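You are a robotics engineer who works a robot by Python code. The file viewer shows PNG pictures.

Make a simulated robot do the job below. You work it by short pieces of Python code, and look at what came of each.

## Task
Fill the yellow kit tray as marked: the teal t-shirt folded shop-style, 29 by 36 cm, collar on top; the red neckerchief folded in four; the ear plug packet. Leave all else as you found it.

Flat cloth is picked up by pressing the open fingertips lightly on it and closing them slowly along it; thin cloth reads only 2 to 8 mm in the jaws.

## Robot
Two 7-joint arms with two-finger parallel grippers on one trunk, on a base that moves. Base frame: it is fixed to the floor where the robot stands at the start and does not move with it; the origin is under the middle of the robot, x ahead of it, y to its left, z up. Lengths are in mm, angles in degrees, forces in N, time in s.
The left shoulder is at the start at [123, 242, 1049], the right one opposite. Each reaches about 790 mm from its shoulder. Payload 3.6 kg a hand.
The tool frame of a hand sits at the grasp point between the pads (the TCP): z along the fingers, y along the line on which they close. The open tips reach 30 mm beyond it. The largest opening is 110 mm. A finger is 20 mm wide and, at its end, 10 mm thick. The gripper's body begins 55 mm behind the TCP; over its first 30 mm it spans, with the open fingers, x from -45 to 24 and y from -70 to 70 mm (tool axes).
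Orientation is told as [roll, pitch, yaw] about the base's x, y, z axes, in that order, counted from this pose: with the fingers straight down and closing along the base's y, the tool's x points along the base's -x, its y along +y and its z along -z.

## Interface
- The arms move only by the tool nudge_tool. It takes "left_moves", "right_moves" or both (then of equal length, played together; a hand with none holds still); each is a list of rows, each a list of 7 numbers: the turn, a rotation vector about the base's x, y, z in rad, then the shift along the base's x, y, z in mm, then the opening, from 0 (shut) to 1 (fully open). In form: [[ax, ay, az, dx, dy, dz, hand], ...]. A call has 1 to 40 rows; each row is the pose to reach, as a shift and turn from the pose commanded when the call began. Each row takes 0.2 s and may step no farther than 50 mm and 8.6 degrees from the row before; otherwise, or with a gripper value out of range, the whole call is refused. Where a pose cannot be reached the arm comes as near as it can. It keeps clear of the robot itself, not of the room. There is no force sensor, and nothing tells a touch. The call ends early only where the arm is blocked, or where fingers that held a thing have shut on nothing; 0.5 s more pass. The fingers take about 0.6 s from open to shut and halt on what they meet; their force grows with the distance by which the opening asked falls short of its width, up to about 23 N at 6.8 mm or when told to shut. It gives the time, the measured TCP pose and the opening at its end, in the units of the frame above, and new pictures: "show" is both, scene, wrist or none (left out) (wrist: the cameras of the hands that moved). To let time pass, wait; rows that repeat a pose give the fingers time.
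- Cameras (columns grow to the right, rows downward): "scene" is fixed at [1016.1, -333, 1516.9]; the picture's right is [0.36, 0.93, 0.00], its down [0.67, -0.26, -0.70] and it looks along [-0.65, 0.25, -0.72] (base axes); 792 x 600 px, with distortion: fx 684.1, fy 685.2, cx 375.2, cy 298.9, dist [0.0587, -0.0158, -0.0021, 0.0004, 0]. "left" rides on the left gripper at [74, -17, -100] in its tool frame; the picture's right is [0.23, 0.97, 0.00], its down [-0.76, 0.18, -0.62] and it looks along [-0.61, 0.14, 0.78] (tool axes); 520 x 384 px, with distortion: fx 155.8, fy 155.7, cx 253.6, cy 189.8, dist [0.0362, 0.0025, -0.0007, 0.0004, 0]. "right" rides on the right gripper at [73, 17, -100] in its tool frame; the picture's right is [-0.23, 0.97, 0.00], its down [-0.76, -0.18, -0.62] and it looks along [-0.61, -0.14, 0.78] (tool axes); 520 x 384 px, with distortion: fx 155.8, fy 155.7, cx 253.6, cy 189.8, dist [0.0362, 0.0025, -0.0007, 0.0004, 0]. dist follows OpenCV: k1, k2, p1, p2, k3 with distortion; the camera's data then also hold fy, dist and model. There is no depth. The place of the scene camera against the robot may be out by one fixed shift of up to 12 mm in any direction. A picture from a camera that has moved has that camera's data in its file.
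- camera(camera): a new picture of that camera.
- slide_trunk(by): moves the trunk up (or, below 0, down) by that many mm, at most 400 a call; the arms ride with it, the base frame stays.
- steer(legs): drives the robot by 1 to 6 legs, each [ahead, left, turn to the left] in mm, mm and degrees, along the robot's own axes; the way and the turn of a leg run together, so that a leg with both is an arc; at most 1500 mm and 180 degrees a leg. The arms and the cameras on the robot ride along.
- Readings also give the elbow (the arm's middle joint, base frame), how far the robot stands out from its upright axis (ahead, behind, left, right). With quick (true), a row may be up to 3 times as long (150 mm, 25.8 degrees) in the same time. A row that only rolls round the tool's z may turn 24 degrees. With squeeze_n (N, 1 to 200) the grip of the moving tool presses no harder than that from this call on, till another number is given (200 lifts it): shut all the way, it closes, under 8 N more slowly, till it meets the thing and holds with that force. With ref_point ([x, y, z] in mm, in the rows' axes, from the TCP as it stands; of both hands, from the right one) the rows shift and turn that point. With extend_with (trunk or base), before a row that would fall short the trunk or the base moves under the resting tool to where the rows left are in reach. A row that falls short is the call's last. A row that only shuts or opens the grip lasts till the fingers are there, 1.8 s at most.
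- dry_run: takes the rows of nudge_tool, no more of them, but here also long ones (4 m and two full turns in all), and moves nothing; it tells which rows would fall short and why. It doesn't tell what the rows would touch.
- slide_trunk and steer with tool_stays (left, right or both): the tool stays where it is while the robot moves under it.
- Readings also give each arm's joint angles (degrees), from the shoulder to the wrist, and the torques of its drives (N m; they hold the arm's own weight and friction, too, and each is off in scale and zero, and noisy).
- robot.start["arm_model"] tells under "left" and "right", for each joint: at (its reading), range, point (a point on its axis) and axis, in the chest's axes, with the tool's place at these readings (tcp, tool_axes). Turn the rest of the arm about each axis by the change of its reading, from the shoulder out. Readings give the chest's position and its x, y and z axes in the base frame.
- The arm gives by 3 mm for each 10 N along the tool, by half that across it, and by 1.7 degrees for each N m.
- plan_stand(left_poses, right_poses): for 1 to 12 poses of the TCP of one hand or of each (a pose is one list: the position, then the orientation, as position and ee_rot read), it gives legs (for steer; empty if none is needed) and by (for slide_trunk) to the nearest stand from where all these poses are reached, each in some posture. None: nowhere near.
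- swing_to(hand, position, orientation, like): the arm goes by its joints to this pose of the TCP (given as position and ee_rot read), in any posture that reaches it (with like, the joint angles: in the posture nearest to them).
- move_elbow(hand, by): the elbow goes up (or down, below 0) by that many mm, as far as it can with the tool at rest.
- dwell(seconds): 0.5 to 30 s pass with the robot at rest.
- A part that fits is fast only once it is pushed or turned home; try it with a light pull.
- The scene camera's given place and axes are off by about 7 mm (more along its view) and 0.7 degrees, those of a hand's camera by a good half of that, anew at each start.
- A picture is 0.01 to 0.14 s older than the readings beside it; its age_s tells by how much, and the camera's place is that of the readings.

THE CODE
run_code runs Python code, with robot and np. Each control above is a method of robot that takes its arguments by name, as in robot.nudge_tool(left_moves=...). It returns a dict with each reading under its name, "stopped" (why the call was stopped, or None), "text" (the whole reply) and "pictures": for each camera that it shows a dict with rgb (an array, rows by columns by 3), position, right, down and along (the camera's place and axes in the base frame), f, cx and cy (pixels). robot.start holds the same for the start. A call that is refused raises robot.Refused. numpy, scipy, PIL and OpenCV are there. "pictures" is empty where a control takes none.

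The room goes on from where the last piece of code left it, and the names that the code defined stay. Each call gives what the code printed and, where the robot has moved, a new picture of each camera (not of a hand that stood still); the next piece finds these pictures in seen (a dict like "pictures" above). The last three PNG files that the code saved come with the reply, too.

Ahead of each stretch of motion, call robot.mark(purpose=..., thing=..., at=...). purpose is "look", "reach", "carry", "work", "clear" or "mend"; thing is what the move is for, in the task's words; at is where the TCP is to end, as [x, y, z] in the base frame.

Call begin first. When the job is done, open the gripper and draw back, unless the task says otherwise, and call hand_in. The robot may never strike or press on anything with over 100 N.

Request:
begin()

```text
The code runs in /workdir/runs/start0.
time: 0.0
left_position: [453.7, 236.0, 1057.5]
left_ee_rot: [0.0, -0.2, 0.0]
left_width: 109.9
left_joint angles: [146.0, 51.8, -100.0, 112.1, 163.8, -124.9, 104.7]
left_joint torques: [10.31, -2.91, 6.09, -3.23, 0.0, 0.13, -0.09]
left_elbow: [293.9, 469.0, 1181.9]
right_position: [389.5, -481.2, 972.7]
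right_ee_rot: [-0.5, -0.2, 0.2]
right_width: 109.9
right_joint angles: [111.8, -11.9, 72.7, 114.6, 30.2, 131.1, 27.1]
right_joint torques: [12.92, -0.41, -4.8, -1.11, -0.32, -0.22, 0.18]
right_elbow: [432.1, -205.0, 1084.9]
trunk travel left (down, up): [-168.0, 595.0]
robot x, y, heading: [-0.5, -1.5, -0.0]
stands out: [510.0, 280.0, 540.0, 550.0]
chest position: [105.1, 0.0, 1054.9]
chest axes: [[0.957, 0.0, -0.2902], [0.0, 1.0, 0.0], [0.2902, 0.0, 0.957]]
at 0 s; pictures: scene, right, left
```

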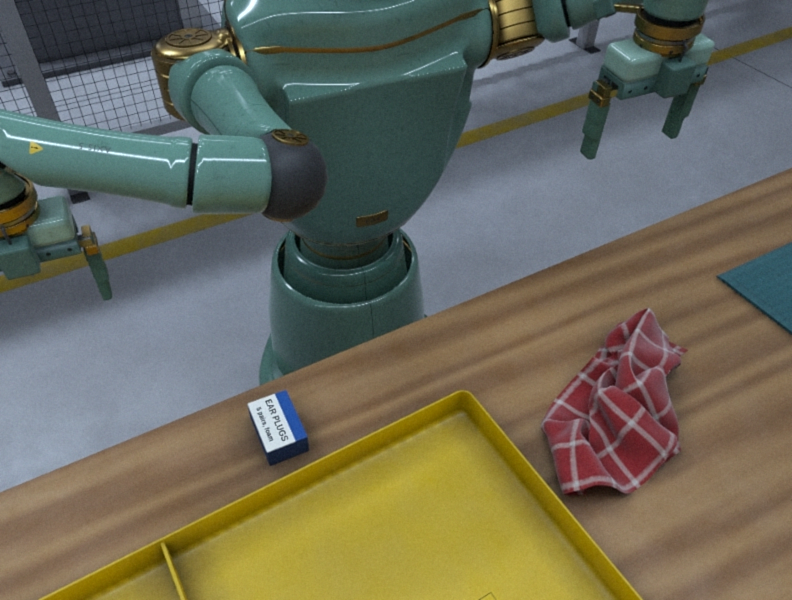

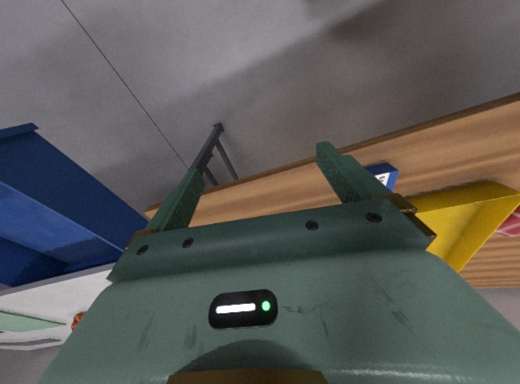

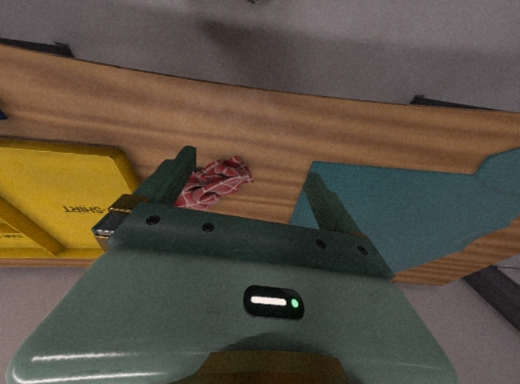

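```python
s=robot.start
for k,v in s.items():
    if k=='pictures':
        for c,p in v.items():
            print(c,{kk:(vv if kk!='rgb' else vv.shape) for kk,vv in p.items()})
    else: print(k,v)
print([m for m in dir(robot) if not m.startswith('_')])
import os; print(os.listdir('.'))
```

```text
stopped None
text time: 0.0
left_position: [453.7, 236.0, 1057.5]
left_ee_rot: [0.0, -0.2, 0.0]
left_width: 109.9
left_joint angles: [146.0, 51.8, -100.0, 112.1, 163.8, -124.9, 104.7]
left_joint torques: [10.31, -2.91, 6.09, -3.23, 0.0, 0.13, -0.09]
left_elbow: [293.9, 469.0, 1181.9]
right_position: [389.5, -481.2, 972.7]
right_ee_rot: [-0.5, -0.2, 0.2]
right_width: 109.9
right_joint angles: [111.8, -11.9, 72.7, 114.6, 30.2, 131.1, 27.1]
right_joint torques: [12.92, -0.41, -4.8, -1.11, -0.32, -0.22, 0.18]
right_elbow: [432.1, -205.0, 1084.9]
trunk travel left (down, up): [-168.0, 595.0]
robot x, y, heading: [-0.5, -1.5, -0.0]
stands out: [510.0, 280.0, 540.0, 550.0]
chest position: [105.1, 0.0, 1054.9]
chest axes: [[0.957, 0.0, -0.2902], [0.0, 1.0, 0.0], [0.2902, 0.0, 0.957]]
time 0.0
left_position [453.7, 236.0, 1057.5]
left_ee_rot [0.0, -0.2, 0.0]
left_width 109.9
left_joint angles [146.0, 51.8, -100.0, 112.1, 163.8, -124.9, 104.7]
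left_joint torques [10.31, -2.91, 6.09, -3.23, 0.0, 0.13, -0.09]
left_elbow [293.9, 469.0, 1181.9]
right_position [389.5, -481.2, 972.7]
right_ee_rot [-0.5, -0.2, 0.2]
right_width 109.9
right_joint angles [111.8, -11.9, 72.7, 114.6, 30.2, 131.1, 27.1]
right_joint torques [12.92, -0.41, -4.8, -1.11, -0.32, -0.22, 0.18]
right_elbow [432.1, -205.0, 1084.9]
trunk travel left (down, up) [-168.0, 595.0]
robot x, y, heading [-0.5, -1.5, -0.0]
stands out [510.0, 280.0, 540.0, 550.0]
chest position [105.1, 0.0, 1054.9]
chest axes [[0.957, 0.0, -0.2902], [0.0, 1.0, 0.0], [0.2902, 0.0, 0.957]]
scene {'position': array([1016.1, -333. , 1516.9]), 'right': array([0.3589, 0.9334, 0.    ]), 'down': array([ 0.6692, -0.2573, -0.6971]), 'along': array([-0.6507,  0.2502, -0.717 ]), 'f': 684.1, 'cx': 375.2, 'cy': 298.9, 'fy': 685.2, 'dist': array([ 0.0587, -0.0158, -0.0021,  0.0004,  0.    ]), 'model': 'radial', 'age_s': 0.082, 'rgb': (600, 792, 3)}
right {'position': array([ 316.4, -463. , 1072.5]), 'right': array([ 0.2238,  0.9747, -0.0082]), 'down': array([ 0.7606, -0.1694,  0.6266]), 'along': array([ 0.6094, -0.1464, -0.7793]), 'f': 155.8, 'cx': 253.6, 'cy': 189.8, 'fy': 155.7, 'dist': array([ 0.0362,  0.0025, -0.0007,  0.0004,  0.    ]), 'model': 'radial', 'age_s': 0.023, 'rgb': (384, 520, 3)}
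left {'position': array([ 380.2,  218.1, 1157.7]), 'right': array([-2.258e-01,  9.742e-01, -5.000e-04]), 'down': array([0.7599, 0.1764, 0.6256]), 'along': array([ 0.6095,  0.1409, -0.7801]), 'f': 155.8, 'cx': 253.6, 'cy': 189.8, 'fy': 155.7, 'dist': array([ 0.0362,  0.0025, -0.0007,  0.0004,  0.    ]), 'model': 'radial', 'age_s': 0.047, 'rgb': (384, 520, 3)}
arm_model {'left': {'at': [145.99, 51.77, -100.02, 112.05, 163.81, -124.95, 104.68], 'range': [[-66.0, 170.0], [-23.0, 147.0], [-147.0, 147.0], [2.0, 144.0], [-164.0, 164.0], [-164.0, 164.0], [-172.0, 172.0]], 'point': [[19.2, 173.7, 0.1], [19.2, 241.7, 0.1], [51.6, 315.2, 48.2], [143.9, 469.0, 176.1], [196.9, 404.3, 224.7], [276.1, 236.0, 285.7], [292.3, 236.0, 233.2]], 'axis': [[0.0, -1.0, 0.0], [-0.8293, 0.0, 0.5587], [-0.3457, -0.7856, -0.5132], [0.7403, 0.1077, -0.6636], [-0.4046, 0.8597, -0.3118], [-0.9476, 0.2199, 0.2317], [-0.2942, -0.0005, 0.9557]], 'slides': [False, False, False, False, False, False, False], 'tcp': [332.0, 236.1, 104.1], 'tool_axes': [[-0.9557, 0.0008, -0.2942], [0.0006, 1.0, 0.0007], [0.2942, 0.0005, -0.9557]]}, 'right': {'at': [111.82, -11.92, 72.65, 114.62, 30.2, 131.1, 27.08], 'range': [[-66.0, 170.0], [-23.0, 147.0], [-147.0, 147.0], [2.0, 144.0], [-164.0, 164.0], [-164.0, 164.0], [-172.0, 172.0]], 'point': [[19.2, -173.7, 0.1], [19.2, -241.7, 0.1], [104.2, -222.4, 34.2], [304.7, -204.5, 124.0], [300.8, -296.6, 153.2], [239.5, -479.7, 185.9], [255.6, -480.2, 133.3]], 'axis': [[0.0, -1.0, 0.0], [0.3724, 0.0, -0.9281], [0.9081, 0.2065, 0.3643], [0.4126, -0.2917, -0.863], [-0.3129, -0.9351, 0.1665], [0.5248, -0.7737, -0.3548], [0.2938, -0.0088, -0.9558]], 'slides': [False, False, False, False, False, False, False], 'tcp': [295.3, -481.4, 4.2], 'tool_axes': [[-0.9559, -0.0042, -0.2937], [-0.0014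, 1.0, -0.0097], [0.2938, -0.0088, -0.9558]]}}
['Refused', 'start']
['now.json', '.link', '.new', '.mark', '.shown', 'printed.txt', 'pics']
at 0 s; pictures: none, as the robot has not moved
```

```python
import cv2, numpy as np
from PIL import Image
np.set_printoptions(precision=1,suppress=True,linewidth=150)
def K(p): return np.array([[p['f'],0,p['cx']],[0,p.get('fy',p['f']),p['cy']],[0,0,1.]])
def Rm(p):
    R=np.array([p['right'],p['down'],p['along']],float)
    u,_,vt=np.linalg.svd(R); return u@vt
def ray(p,uv):
    uv=np.array(uv,float).reshape(-1,1,2)
    n=cv2.undistortPointsIter(uv,K(p),np.array(p['dist'],float),None,None,(cv2.TERM_CRITERIA_COUNT|cv2.TERM_CRITERIA_EPS,100,1e-9)).reshape(-1,2)
    d=np.c_[n,np.ones(len(n))]@Rm(p)
    return d/np.linalg.norm(d,axis=1)[:,None]
def onz(p,uv,z):
    d=ray(p,uv); o=np.array(p['position'],float)
    t=(z-o[2])/d[:,2]
    r=o+t[:,None]*d
    return r[0] if len(r)==1 else r
def proj(p,P):
    P=np.array(P,float).reshape(-1,3)
    c=(P-np.array(p['position']))@Rm(p).T
    x=c[:,0]/c[:,2]; y=c[:,1]/c[:,2]
    k1,k2,p1,p2,k3=p['dist']
    r2=x*x+y*y; f=1+k1*r2+k2*r2*r2+k3*r2**3
    xd=x*f+2*p1*x*y+p2*(r2+2*x*x); yd=y*f+p1*(r2+2*y*y)+2*p2*x*y
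    uv=np.c_[p['f']*xd+p['cx'],p.get('fy',p['f'])*yd+p['cy']]
    bad=(c[:,2]<=1)|(r2>(1.5 if p['f']>400 else 12))
    uv[bad]=-1000
    return uv
def tri(obs):
    A=np.zeros((3,3));b=np.zeros(3)
    for p,uv in obs:
        d=ray(p,uv)[0];M=np.eye(3)-np.outer(d,d);A+=M;b+=M@np.array(p['position'])
    X=np.linalg.solve(A,b)
    return X,[np.round(proj(p,X)[0]-np.array(uv),1) for p,uv in obs]
def crop(p,box,s,name,grid=20):
    im=p['rgb'] if isinstance(p,dict) else p
    x0,y0,x1,y1=box
    c=cv2.resize(np.ascontiguousarray(im[y0:y1,x0:x1]),None,fx=s,fy=s,interpolation=cv2.INTER_CUBIC)
    if grid:
        for x in range((x0//grid+1)*grid,x1,grid):
            X=int((x-x0+.5)*s); cv2.line(c,(X,0),(X,8),(255,255,255),1); cv2.putText(c,str(x),(X-12,20),0,.4,(255,255,255),1)
        for y in range((y0//grid+1)*grid,y1,grid):
            Y=int((y-y0+.5)*s); cv2.line(c,(0,Y),(8,Y),(255,255,255),1); cv2.putText(c,str(y),(10,Y+4),0,.4,(255,255,255),1)
    Image.fromarray(c).save(name); return c
def ortho(p,z,xr,yr,s=1.0,name=None,grid=100):
    # image up = +x, image left = +y
    xs=np.arange(xr[1],xr[0],-1/s); ys=np.arange(yr[1],yr[0],-1/s)
    Y,X=np.meshgrid(ys,xs)
    uv=proj(p,np.c_[X.ravel(),Y.ravel(),np.full(X.size,z)]).astype(np.float32)
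    im=cv2.remap(p['rgb'],uv[:,0].reshape(X.shape),uv[:,1].reshape(X.shape),cv2.INTER_CUBIC)
    if grid:
        ov=im.copy()
        for x in range(int(np.ceil(xr[0]/grid))*grid,int(xr[1]),grid):
            r=int(round((xr[1]-x)*s)); cv2.line(ov,(0,r),(im.shape[1],r),(255,255,255),1)
        for y in range(int(np.ceil(yr[0]/grid))*grid,int(yr[1]),grid):
            c=int(round((yr[1]-y)*s)); cv2.line(ov,(c,0),(c,im.shape[0]),(255,255,255),1)
        im=cv2.addWeighted(im,.75,ov,.25,0)
        for x in range(int(np.ceil(xr[0]/grid))*grid,int(xr[1]),grid):
            r=int(round((xr[1]-x)*s)); cv2.putText(im,str(x),(2,r-2),0,.4,(255,255,255),1)
        for y in range(int(np.ceil(yr[0]/grid))*grid,int(yr[1]),grid):
            c=int(round((yr[1]-y)*s)); cv2.putText(im,str(y),(c+2,12),0,.4,(255,255,255),1)
    if name: Image.fromarray(im).save(name)
    return im
P0=robot.start['pictures']
crop(P0['left'],(0,0,520,384),3,'a.png',40)
crop(P0['right'],(0,0,520,384),3,'b.png',40)
crop(P0['scene'],(200,220,792,600),2.5,'c.png',40)
```

```text
at 0 s; pictures: a.png, b.png, c.png
```

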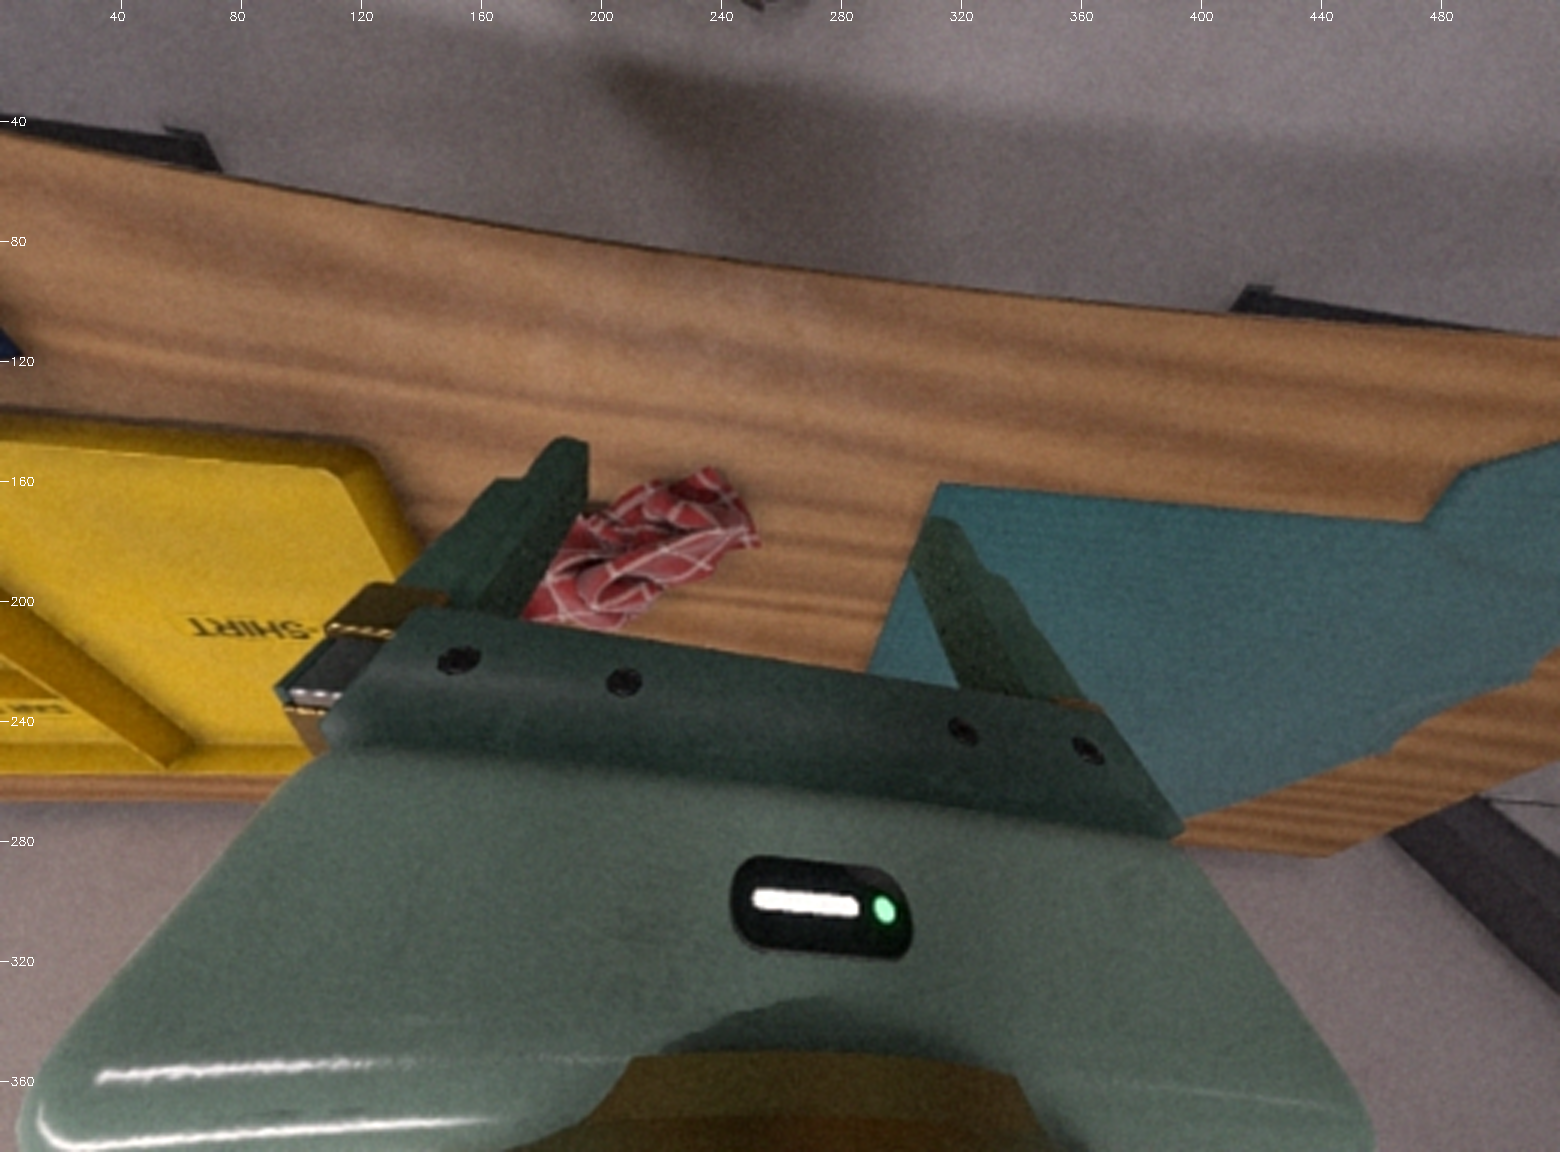

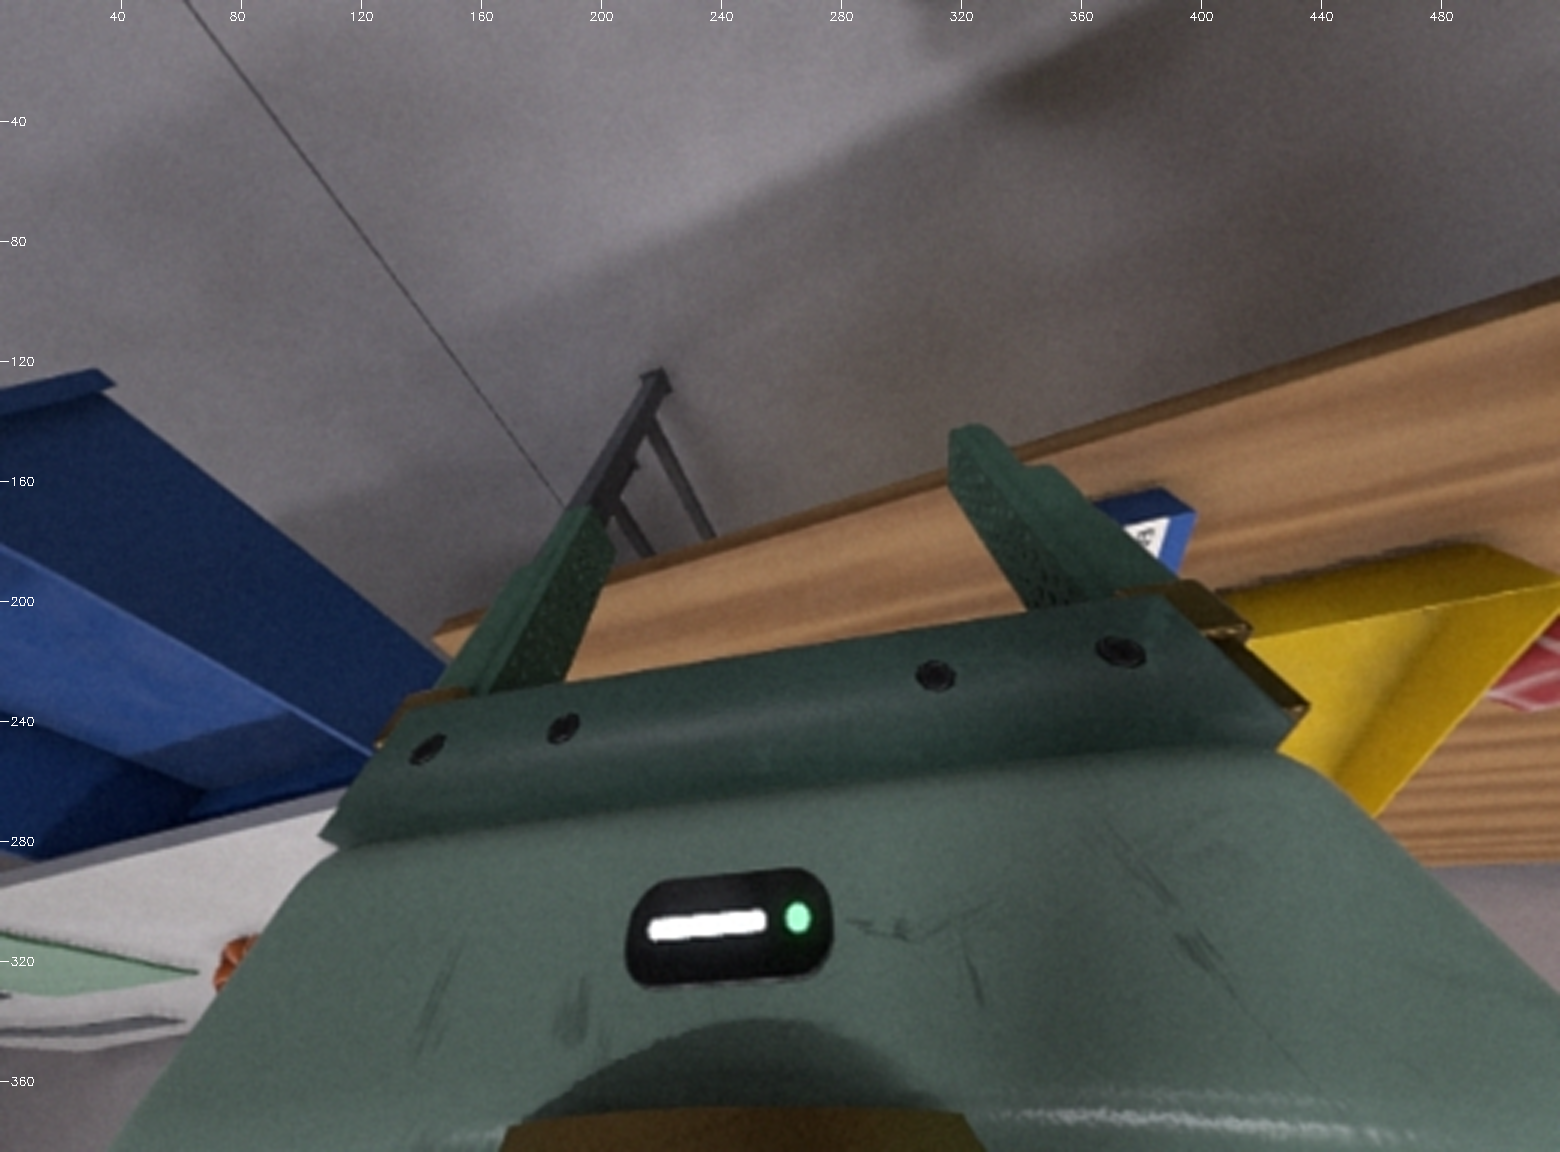

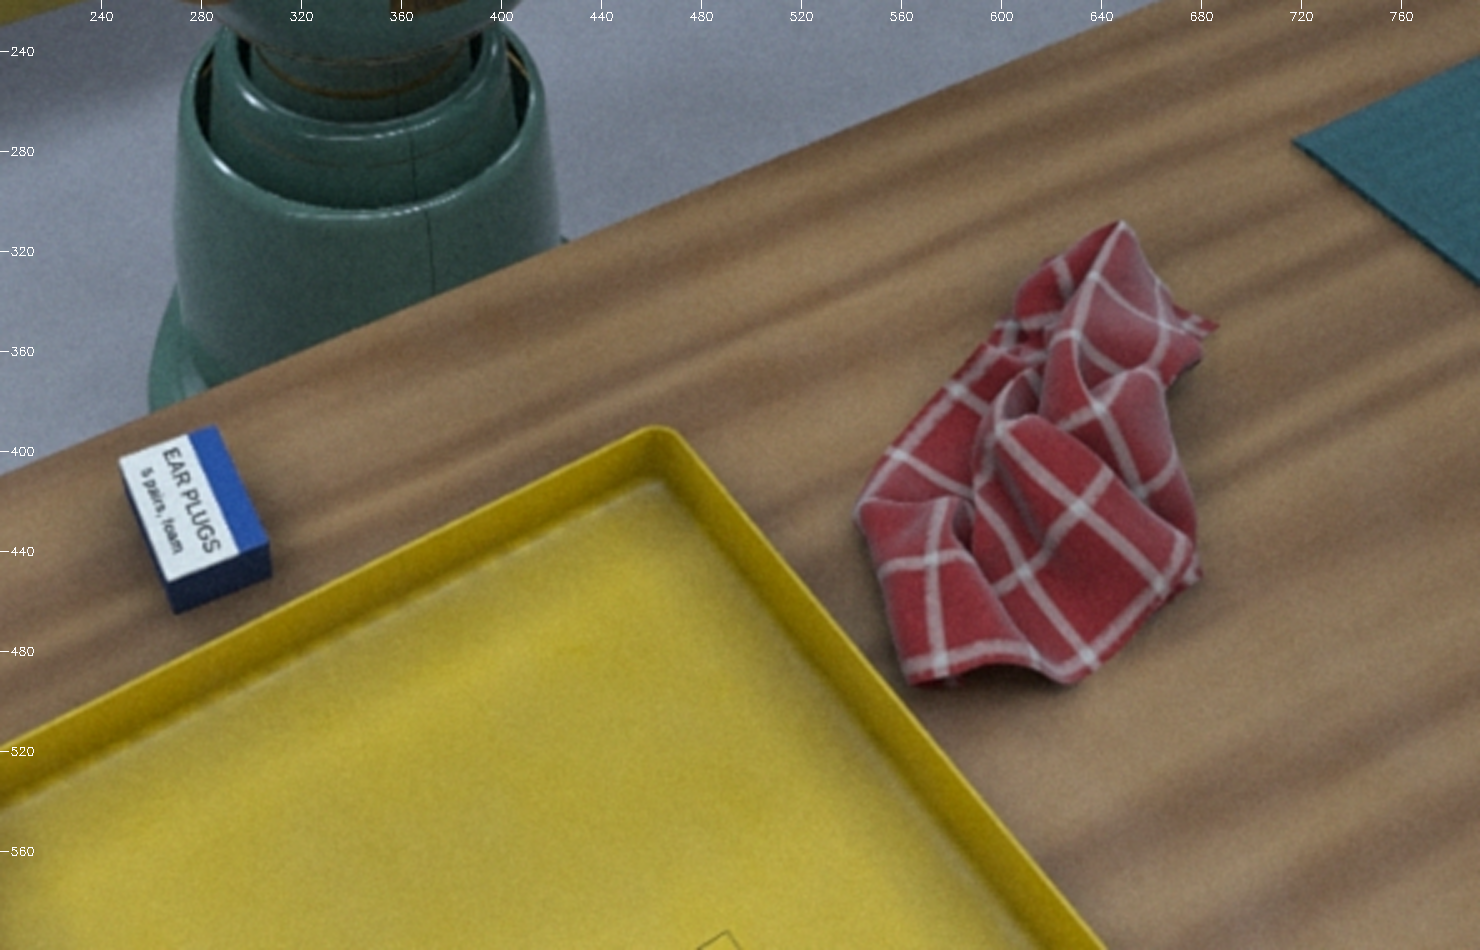

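```python
S,L,R=P0['scene'],P0['left'],P0['right']
print(tri([(S,(716.5,277)),(L,(312.3,160.3))]))
print(tri([(S,(686,349.5)),(L,(253,181))]))
print(tri([(S,(286,390)),(R,(397.5,171))]))
print(tri([(S,(464,390)),(L,(113,157))]))
# averaged pictures
def avgcam(c,n=6):
    ps=[robot.camera(camera=c)['pictures'][c] for _ in range(n)]
    p=dict(ps[-1]); p['rgb']=np.mean([q['rgb'].astype(float) for q in ps],0).round().astype(np.uint8); return p
X,_=tri([(S,(716.5,277)),(L,(312.3,160.3))])
zt=X[2]
ortho(L,zt,(250,1400),(-900,1500),0.65,'a.png')
ortho(S,zt,(250,1000),(-600,700),1.2,'b.png')
ortho(R,zt,(250,1400),(-1500,900),0.65,'c.png')
```

```text
(array([520.9, 390.4, 821.3]), [array([ 3.2, -1.1]), array([-1.3, -1.3])])
(array([614.8, 267.1, 815.2]), [array([ 4.2, -0.7]), array([-1.3, -1.4])])
(array([ 510.5, -257.5,  840.7]), [array([-2.1,  2.5]), array([ 3.3, -0.7])])
(array([597.5, -47. , 847. ]), [array([8.3, 3.2]), array([-5.9, -3.5])])
at 0 s; pictures: a.png, b.png, c.png
```

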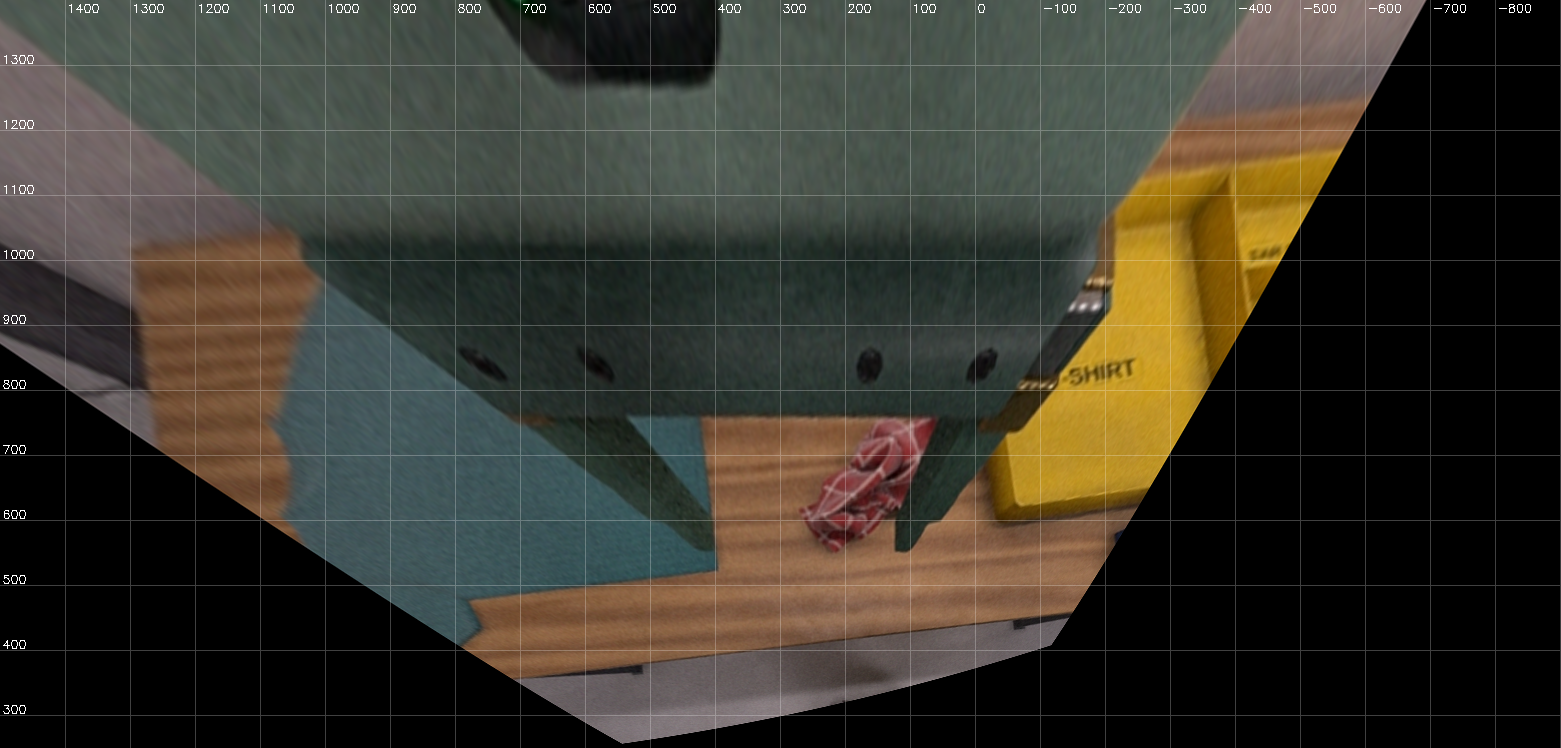

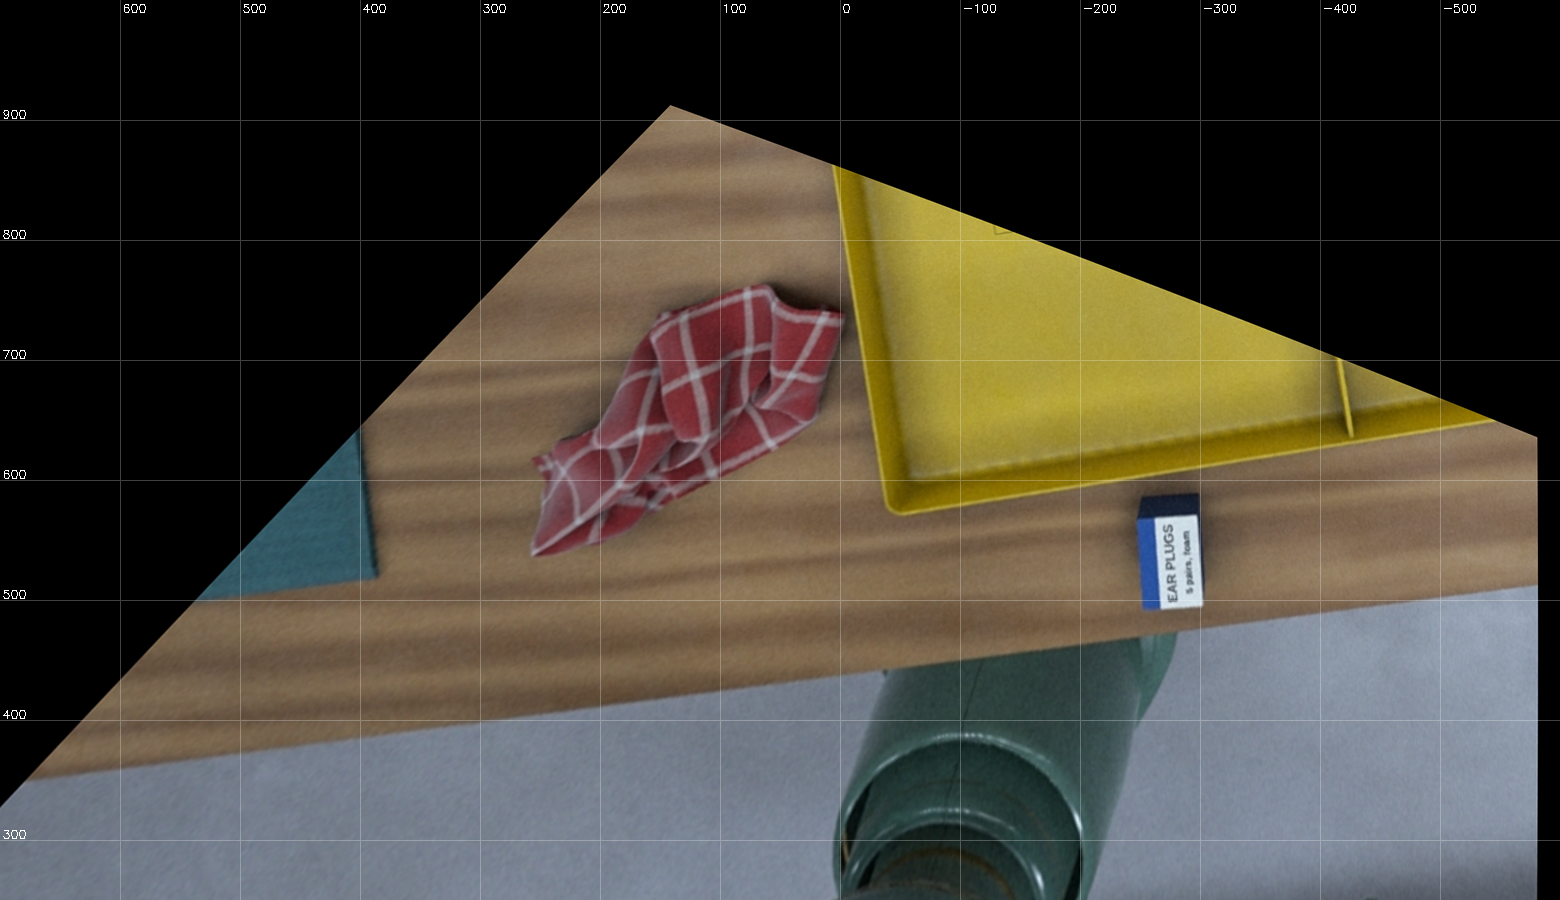

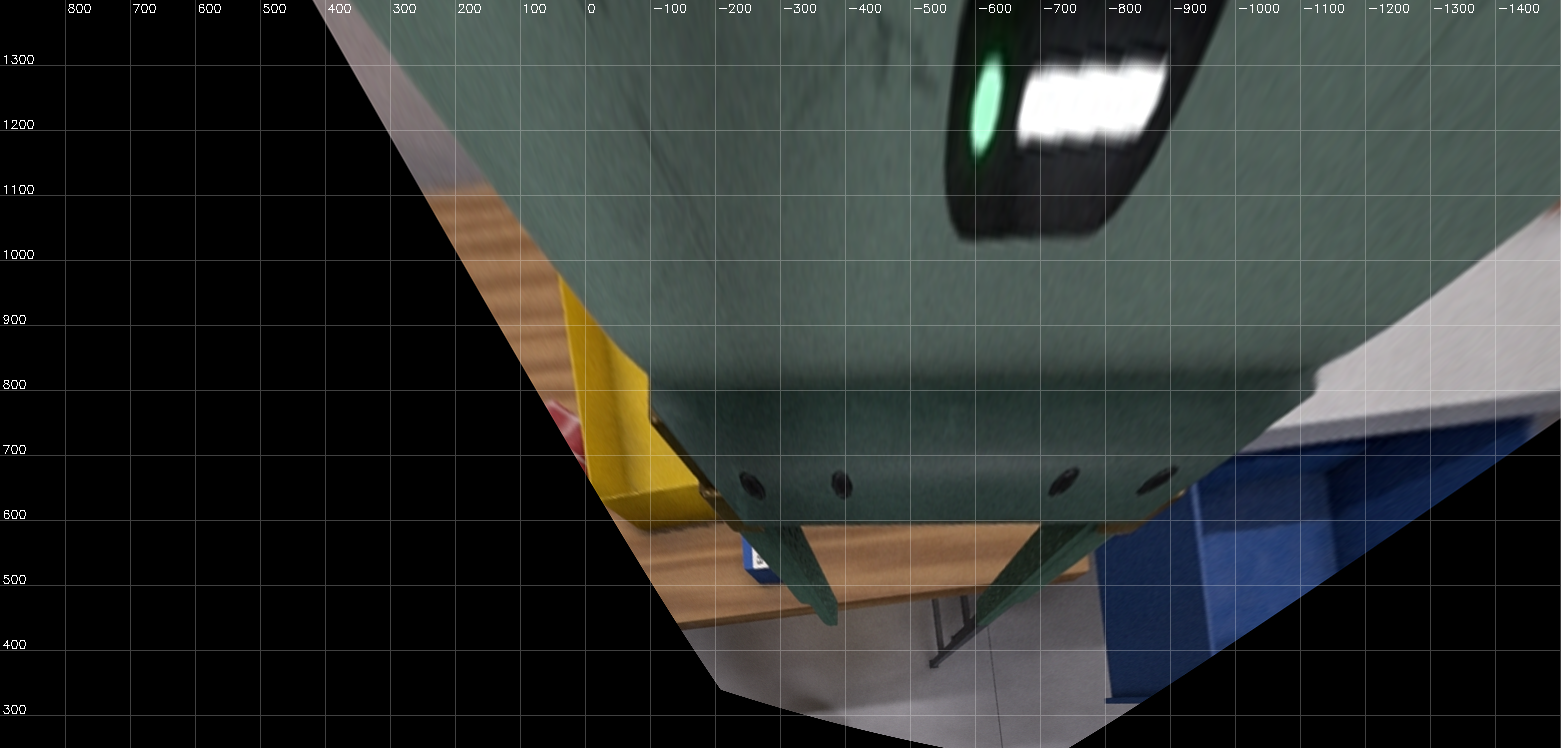

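```python
from scipy.spatial.transform import Rotation as Rot, Slerp
from scipy.optimize import least_squares
R0=np.diag([-1.,1,-1])
def e2R(e): return Rot.from_euler('xyz',e,degrees=True).as_matrix()@R0
def R2e(Rr): return Rot.from_matrix(Rr@R0.T).as_euler('xyz',degrees=True)
AM=robot.start['arm_model']
def fk(h,q,st):
    m=AM[h]; Rr=np.eye(3); t=np.zeros(3); pts=[]
    for i in range(7):
        p=np.array(m['point'][i]); a=np.array(m['axis'][i]); a=a/np.linalg.norm(a)
        pts.append(Rr@p+t)
        Ri=Rot.from_rotvec(a*np.radians(q[i]-m['at'][i])).as_matrix()
        t=Rr@(p-Ri@p)+t; Rr=Rr@Ri
    C=np.array(st['chest axes']).T; c=np.array(st['chest position'])
    T=np.array(m['tool_axes']).T
    return C@(Rr@np.array(m['tcp'])+t)+c, C@Rr@T, (C@np.array(pts).T).T+c
st=robot.start
for h in('left','right'):
    p,Rr,pts=fk(h,st[h+'_joint angles'],st); print(p,R2e(Rr),pts[3],pts[5],pts[1])
def ik(h,p,Rt,st,q0,elb=None):
    rg=np.array(AM[h]['range'])
    def f(q):
        pp,Rr,pts=fk(h,q,st)
        e=[pp-p,Rot.from_matrix(Rr@Rt.T).as_rotvec()*300]
        e.append((q-q0)*0.002)
        if elb is not None: e.append([(pts[3][2]-elb)*0.05])
        return np.concatenate(e)
    r=least_squares(f,np.clip(q0,rg[:,0]+1,rg[:,1]-1),bounds=(rg[:,0],rg[:,1]))
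    pp,Rr,pts=fk(h,r.x,st)
    return r.x,np.linalg.norm(pp-p),pts[3]
rng=np.random.default_rng(0)
for h,sg in(('left',1),('right',-1)):
  for p,e in (([450,sg*200,850],[0,0,0]),([420,sg*240,1200],[0,-20,0])):
    print(h,p)
    out=[]
    for k in range(14):
        rg=np.array(AM[h]['range']); q0=rng.uniform(rg[:,0],rg[:,1])
        q,err,el=ik(h,np.array(p,float),e2R(e),st,q0,elb=1100)
        if err<1 and not any(np.abs(q-o).max()<15 for o in out): out.append(q); print('  ',q,el)
```

```text
[ 452.8  236.  1058.2] [-0.  -0.3 -0. ] [ 293.8  469.1 1181.6] [ 452.   236.  1248.2] [ 123.5  241.7 1049.4]
[ 388.9 -481.4  972.9] [-0.5 -0.2  0.2] [ 432.7 -204.6 1085. ] [ 388.3 -479.9 1163. ] [ 123.5 -241.7 1049.4]
left [450, 200, 850]
   [ -57.5  130.5   69.8  125.  -113.9   92.7 -134.4] [ 341.2  461.3 1100.1]
   [ 122.5   49.6 -110.2  125.  -114.    92.7 -134.4] [ 341.2  461.4 1100. ]
   [ 122.5   49.6 -110.2  125.1  121.4  -92.7  101. ] [ 341.1  461.4 1100. ]
   [-57.5 130.5  69.8 125.  121.4 -92.7 101. ] [ 341.1  461.4 1100.2]
left [420, 240, 1200]
   [ 159.9   50.8  -87.7  107.6 -114.8  140.7 -172. ] [ 254.8  464.9 1225.9]
right [450, -200, 850]
   [-57.5 130.4  69.8 125.  121.4 -92.7 101. ] [ 341.2 -461.4 1100.1]
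   [ 122.5   49.5 -110.2  125.   121.4  -92.7  101. ] [ 341.2 -461.5 1100. ]
   [ -57.4  130.4   69.7  125.1 -113.9   92.6 -134.3] [ 341.1 -461.5 1100.2]
   [ 122.5   49.6 -110.2  125.1 -113.9   92.7 -134.4] [ 341.1 -461.5 1100.1]
right [420, -240, 1200]
   [ 159.8   50.8  -87.6  107.6 -114.9  140.7 -172. ] [ 255.  -465.  1225.7]
at 0 s; pictures: none, as the robot has not moved
```

```python
for p,e in (([480,-300,1180],[0,-30,0]),([480,-260,1230],[0,-35,0]),([480,-300,1130],[0,-35,0])):
    for q0 in ([130,50,-100,115,130,-100,100],[130,50,-100,115,-110,100,-130]):
        for elb in (1050,1150):
            print(p,e,ik('right',np.array(p,float),e2R(e),st,np.array(q0,float),elb=elb))
print(robot.dry_run(left_moves=[[0,np.radians(-30),0,30,0,130,1]])['text'])
print(robot.dry_run(right_moves=[[0,np.radians(-30),0,90,180,200,1]])['text'])
```

```text
[480, -300, 1180] [0, -30, 0] (array([ 130.5,   56. ,  -58.1,  108.5,  164. , -157.8,  121.3]), np.float64(0.24733345203242776), array([ 295.6, -486.8, 1141.9]))
[480, -300, 1180] [0, -30, 0] (array([ 134.8,   57.3,  -63.7,  108.4,  159.1, -150.3,  114.4]), np.float64(0.0003183978083562236), array([ 285.9, -490.2, 1150.1]))
[480, -300, 1180] [0, -30, 0] (array([ 164.2,   59.5, -101.4,  108.7, -114. ,  120.1, -172. ]), np.float64(0.5926997476367695), array([ 227.1, -496. , 1200.6]))
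[480, -300, 1180] [0, -30, 0] (array([ 164.8,   59.3, -102.1,  108.5, -113.6,  119.8, -172. ]), np.float64(0.20760089408231786), array([ 226. , -495.7, 1201.9]))
[480, -260, 1230] [0, -35, 0] (array([ 138.6,   48. ,  -60.6,  103.5,  164. , -158.9,  125.6]), np.float64(0.3292651511935597), array([ 309.7, -456.5, 1181.5]))
[480, -260, 1230] [0, -35, 0] (array([ 138.7,   47.9,  -60.7,  103.5,  164. , -158.8,  125.5]), np.float64(0.08001624695564584), array([ 309.4, -456.4, 1182. ]))
[480, -260, 1230] [0, -35, 0] (array([ 159.1,   51.7,  -88.2,  103.6, -121.5,  127.9, -172. ]), np.float64(0.5048386244272259), array([ 255.1, -468.7, 1220.9]))
[480, -260, 1230] [0, -35, 0] (array([ 159.4,   51.7,  -88.6,  103.5, -121.2,  127.7, -172. ]), np.float64(0.21261435430139827), array([ 254.5, -468.5, 1221.6]))
[480, -300, 1130] [0, -35, 0] (array([ 108.9,   56.8,  -38.7,  121. ,  160.1, -164. ,  129.5]), np.float64(0.07313848921274776), array([ 308.8, -492.8, 1078.8]))
[480, -300, 1130] [0, -35, 0] (array([ 148.3,   66.7,  -87.5,  120.9,  136.5, -118.2,   94.6]), np.float64(3.293742371652868e-05), array([ 235.3, -516.7, 1150. ]))
[480, -300, 1130] [0, -35, 0] (array([ 130.7,   65. ,  -66.6,  121. , -134.5,  130.6, -172. ]), np.float64(0.18928879827173795), array([ 261.4, -513.4, 1123.2]))
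[480, -300, 1130] [0, -35, 0] (array([ 148.4,   66.7,  -87.5,  121. , -123.2,  118.1, -165.1]), np.float64(6.277655050192055e-05), array([ 235.1, -516.8, 1150. ]))
every row is in reach
right hand would fall short: row 1 (row 1: joint 2, 6 at its end (1 is at the shoulder); short by 143.0 mm and 15.0 degrees; another posture of the arm reaches the last pose; with extend_with the robot looks for a place from which the rows are in reach)
at 0 s; pictures: scene
```

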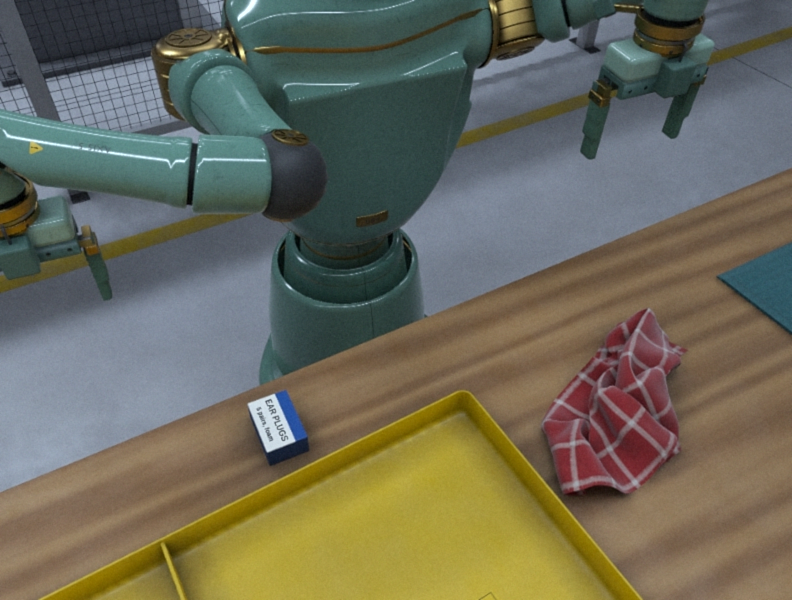

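```python
robot.mark(purpose="look",thing="yellow kit tray",at=[500,-280,1170])
try:
    r=robot.swing_to(hand='right',position=[500,-280,1170],orientation=[0,-35,0],like=[140,55,-75,110,145,-130,105])
    print(r['text']); st=r
except robot.Refused as e: print('refused',e)
```

```text
time: 7.4
left_position: [453.7, 236.3, 1057.4]
left_ee_rot: [0.0, -0.2, 0.0]
left_width: 109.9
left_joint angles: [145.7, 51.8, -99.8, 112.0, 163.8, -125.1, 104.8]
left_joint torques: [11.09, -2.83, 5.72, -3.12, 0.04, 0.16, -0.09]
left_elbow: [294.1, 469.0, 1181.0]
right_position: [500.5, -280.0, 1169.1]
right_ee_rot: [0.1, -34.9, -0.3]
right_width: 109.9
right_joint angles: [141.2, 57.8, -75.6, 111.6, 141.5, -129.3, 101.2]
right_joint torques: [10.54, -4.3, 6.38, -2.73, -0.7, -0.23, 0.12]
right_elbow: [275.9, -491.1, 1163.0]
trunk travel left (down, up): [-168.0, 595.0]
robot x, y, heading: [-0.5, -1.5, -0.0]
stands out: [520.0, 280.0, 540.0, 560.0]
chest position: [104.8, 0.0, 1055.2]
chest axes: [[0.9571, 0.0, -0.2898], [0.0, 1.0, 0.0], [0.2898, 0.0, 0.9571]]
at 7 s; pictures: scene, right
```

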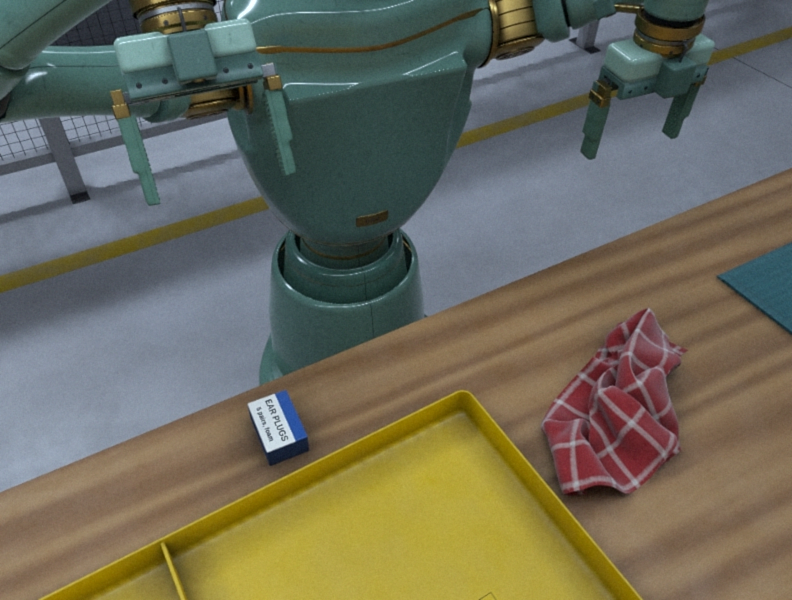

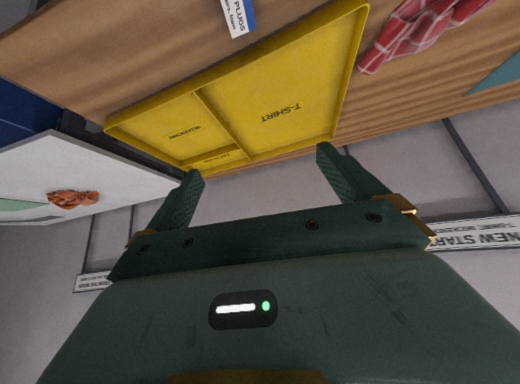

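```python
R1=avgcam('right',8); S1=avgcam('scene',4); L1=avgcam('left',8)
ortho(R1,815,(450,1300),(-900,400),1.15,'a.png')
c=crop(R1,(0,0,520,300),3,'b.png',0); Image.fromarray(c[::-1,::-1]).save('b.png')
```

```text
at 7 s; pictures: a.png, b.png
```

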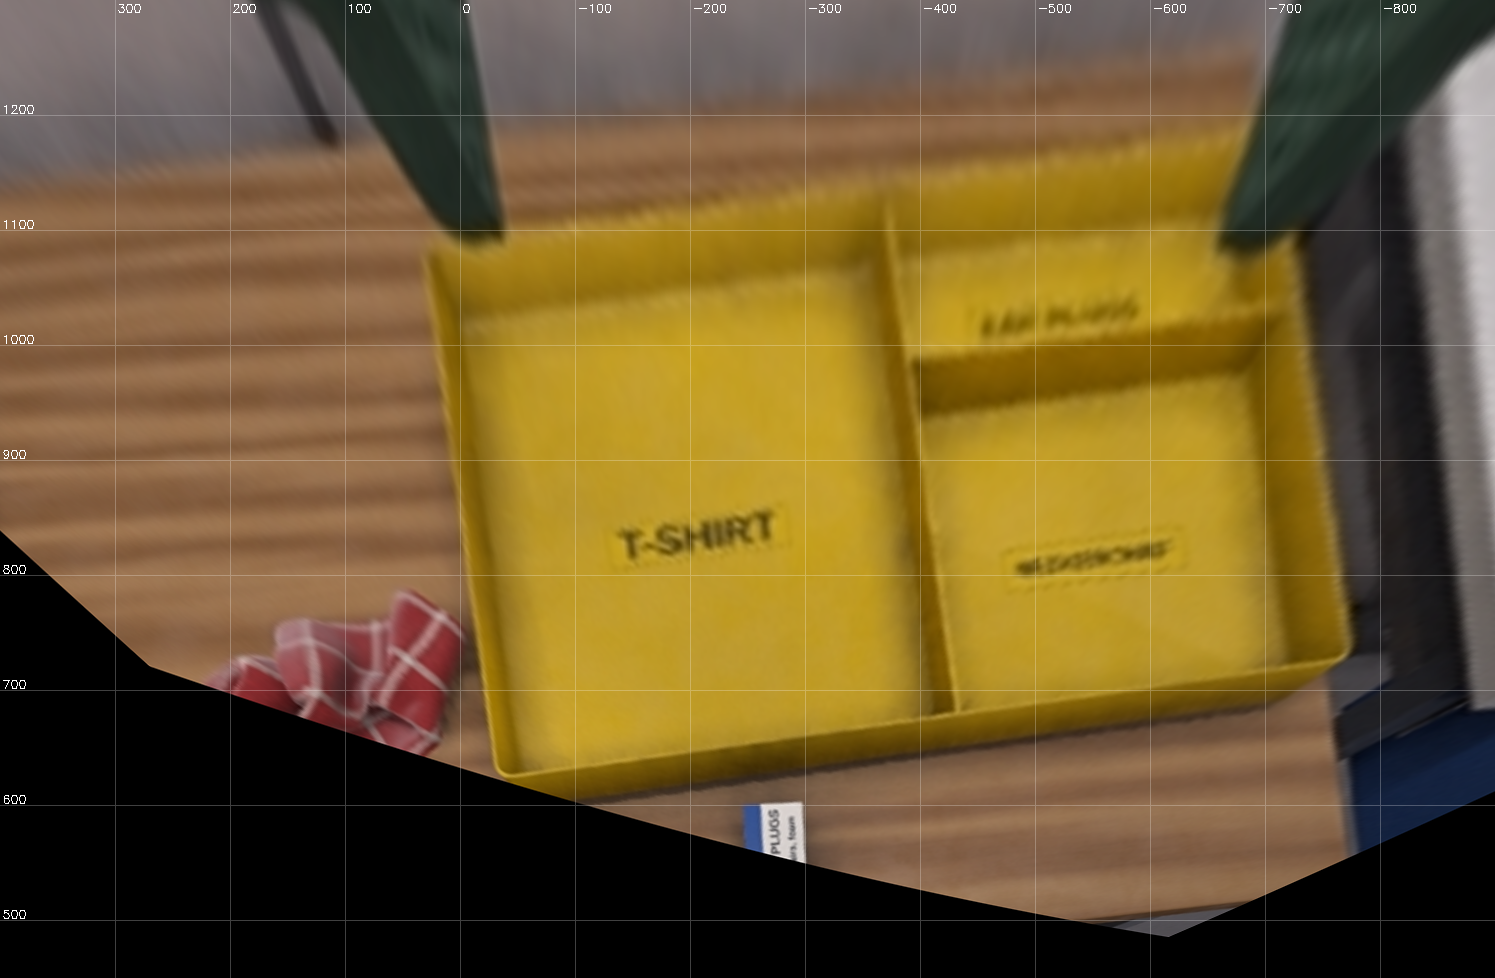

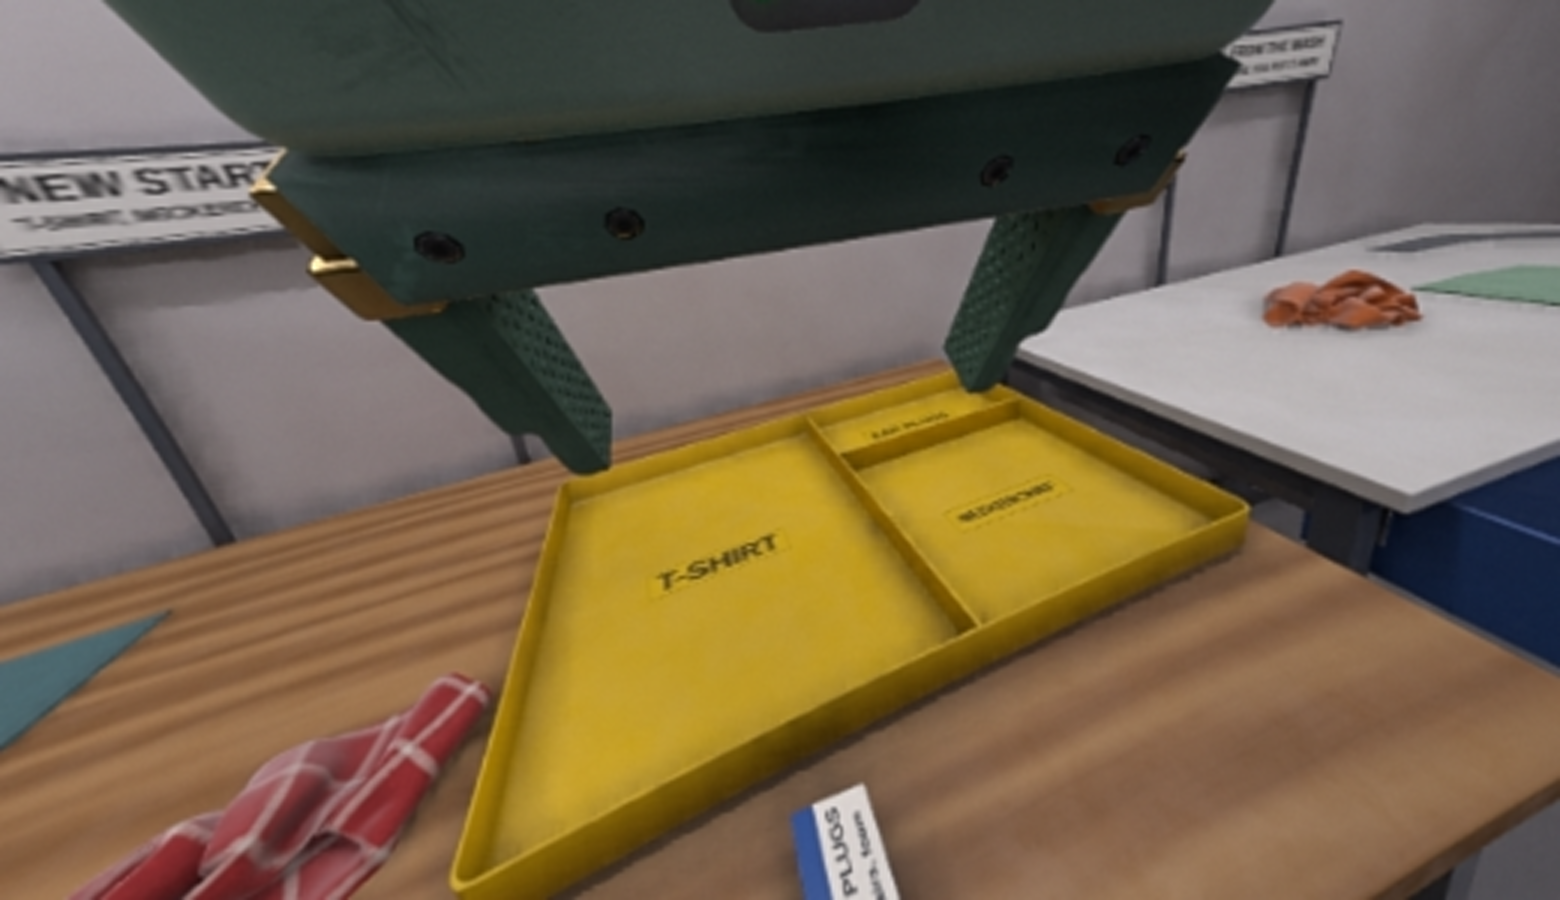

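```python
def ony(p,uv,y):
    d=ray(p,uv)[0]; o=np.array(p['position'],float); return o+d*(y-o[1])/d[1]
for uv in [(372,219),(378,75),(365,45),(366,300),(370,335),(362,257),(366,274)]:
    print(uv,ony(S1,uv,0))
e=onz(S1,[(0,492),(200,411),(440,314),(600,249),(790,171)],815); print(e)
pf=np.polyfit(e[:,1],e[:,0],1); print(pf*[1000,1],np.degrees(np.arctan(pf[0])))
crop(S1,(200,0,520,400),3,'a.png',40)
```

```text
(372, 219) [134.3   0.  749.2]
(378, 75) [ 161.1    0.  1032.2]
(365, 45) [ 108.5    0.  1052.6]
(366, 300) [ 97.5   0.  508.9]
(370, 335) [119.3   0.  423.4]
(362, 257) [ 77.9   0.  611.1]
(366, 274) [ 99.5   0.  584.4]
[[ 508.6 -583.   815. ]
 [ 481.2 -358.2  815. ]
 [ 439.2  -14.   815. ]
 [ 403.6  270.6  815. ]
 [ 350.7  679.   815. ]]
[-124.9  436.5] -7.120087217822994
at 7 s; pictures: a.png
```

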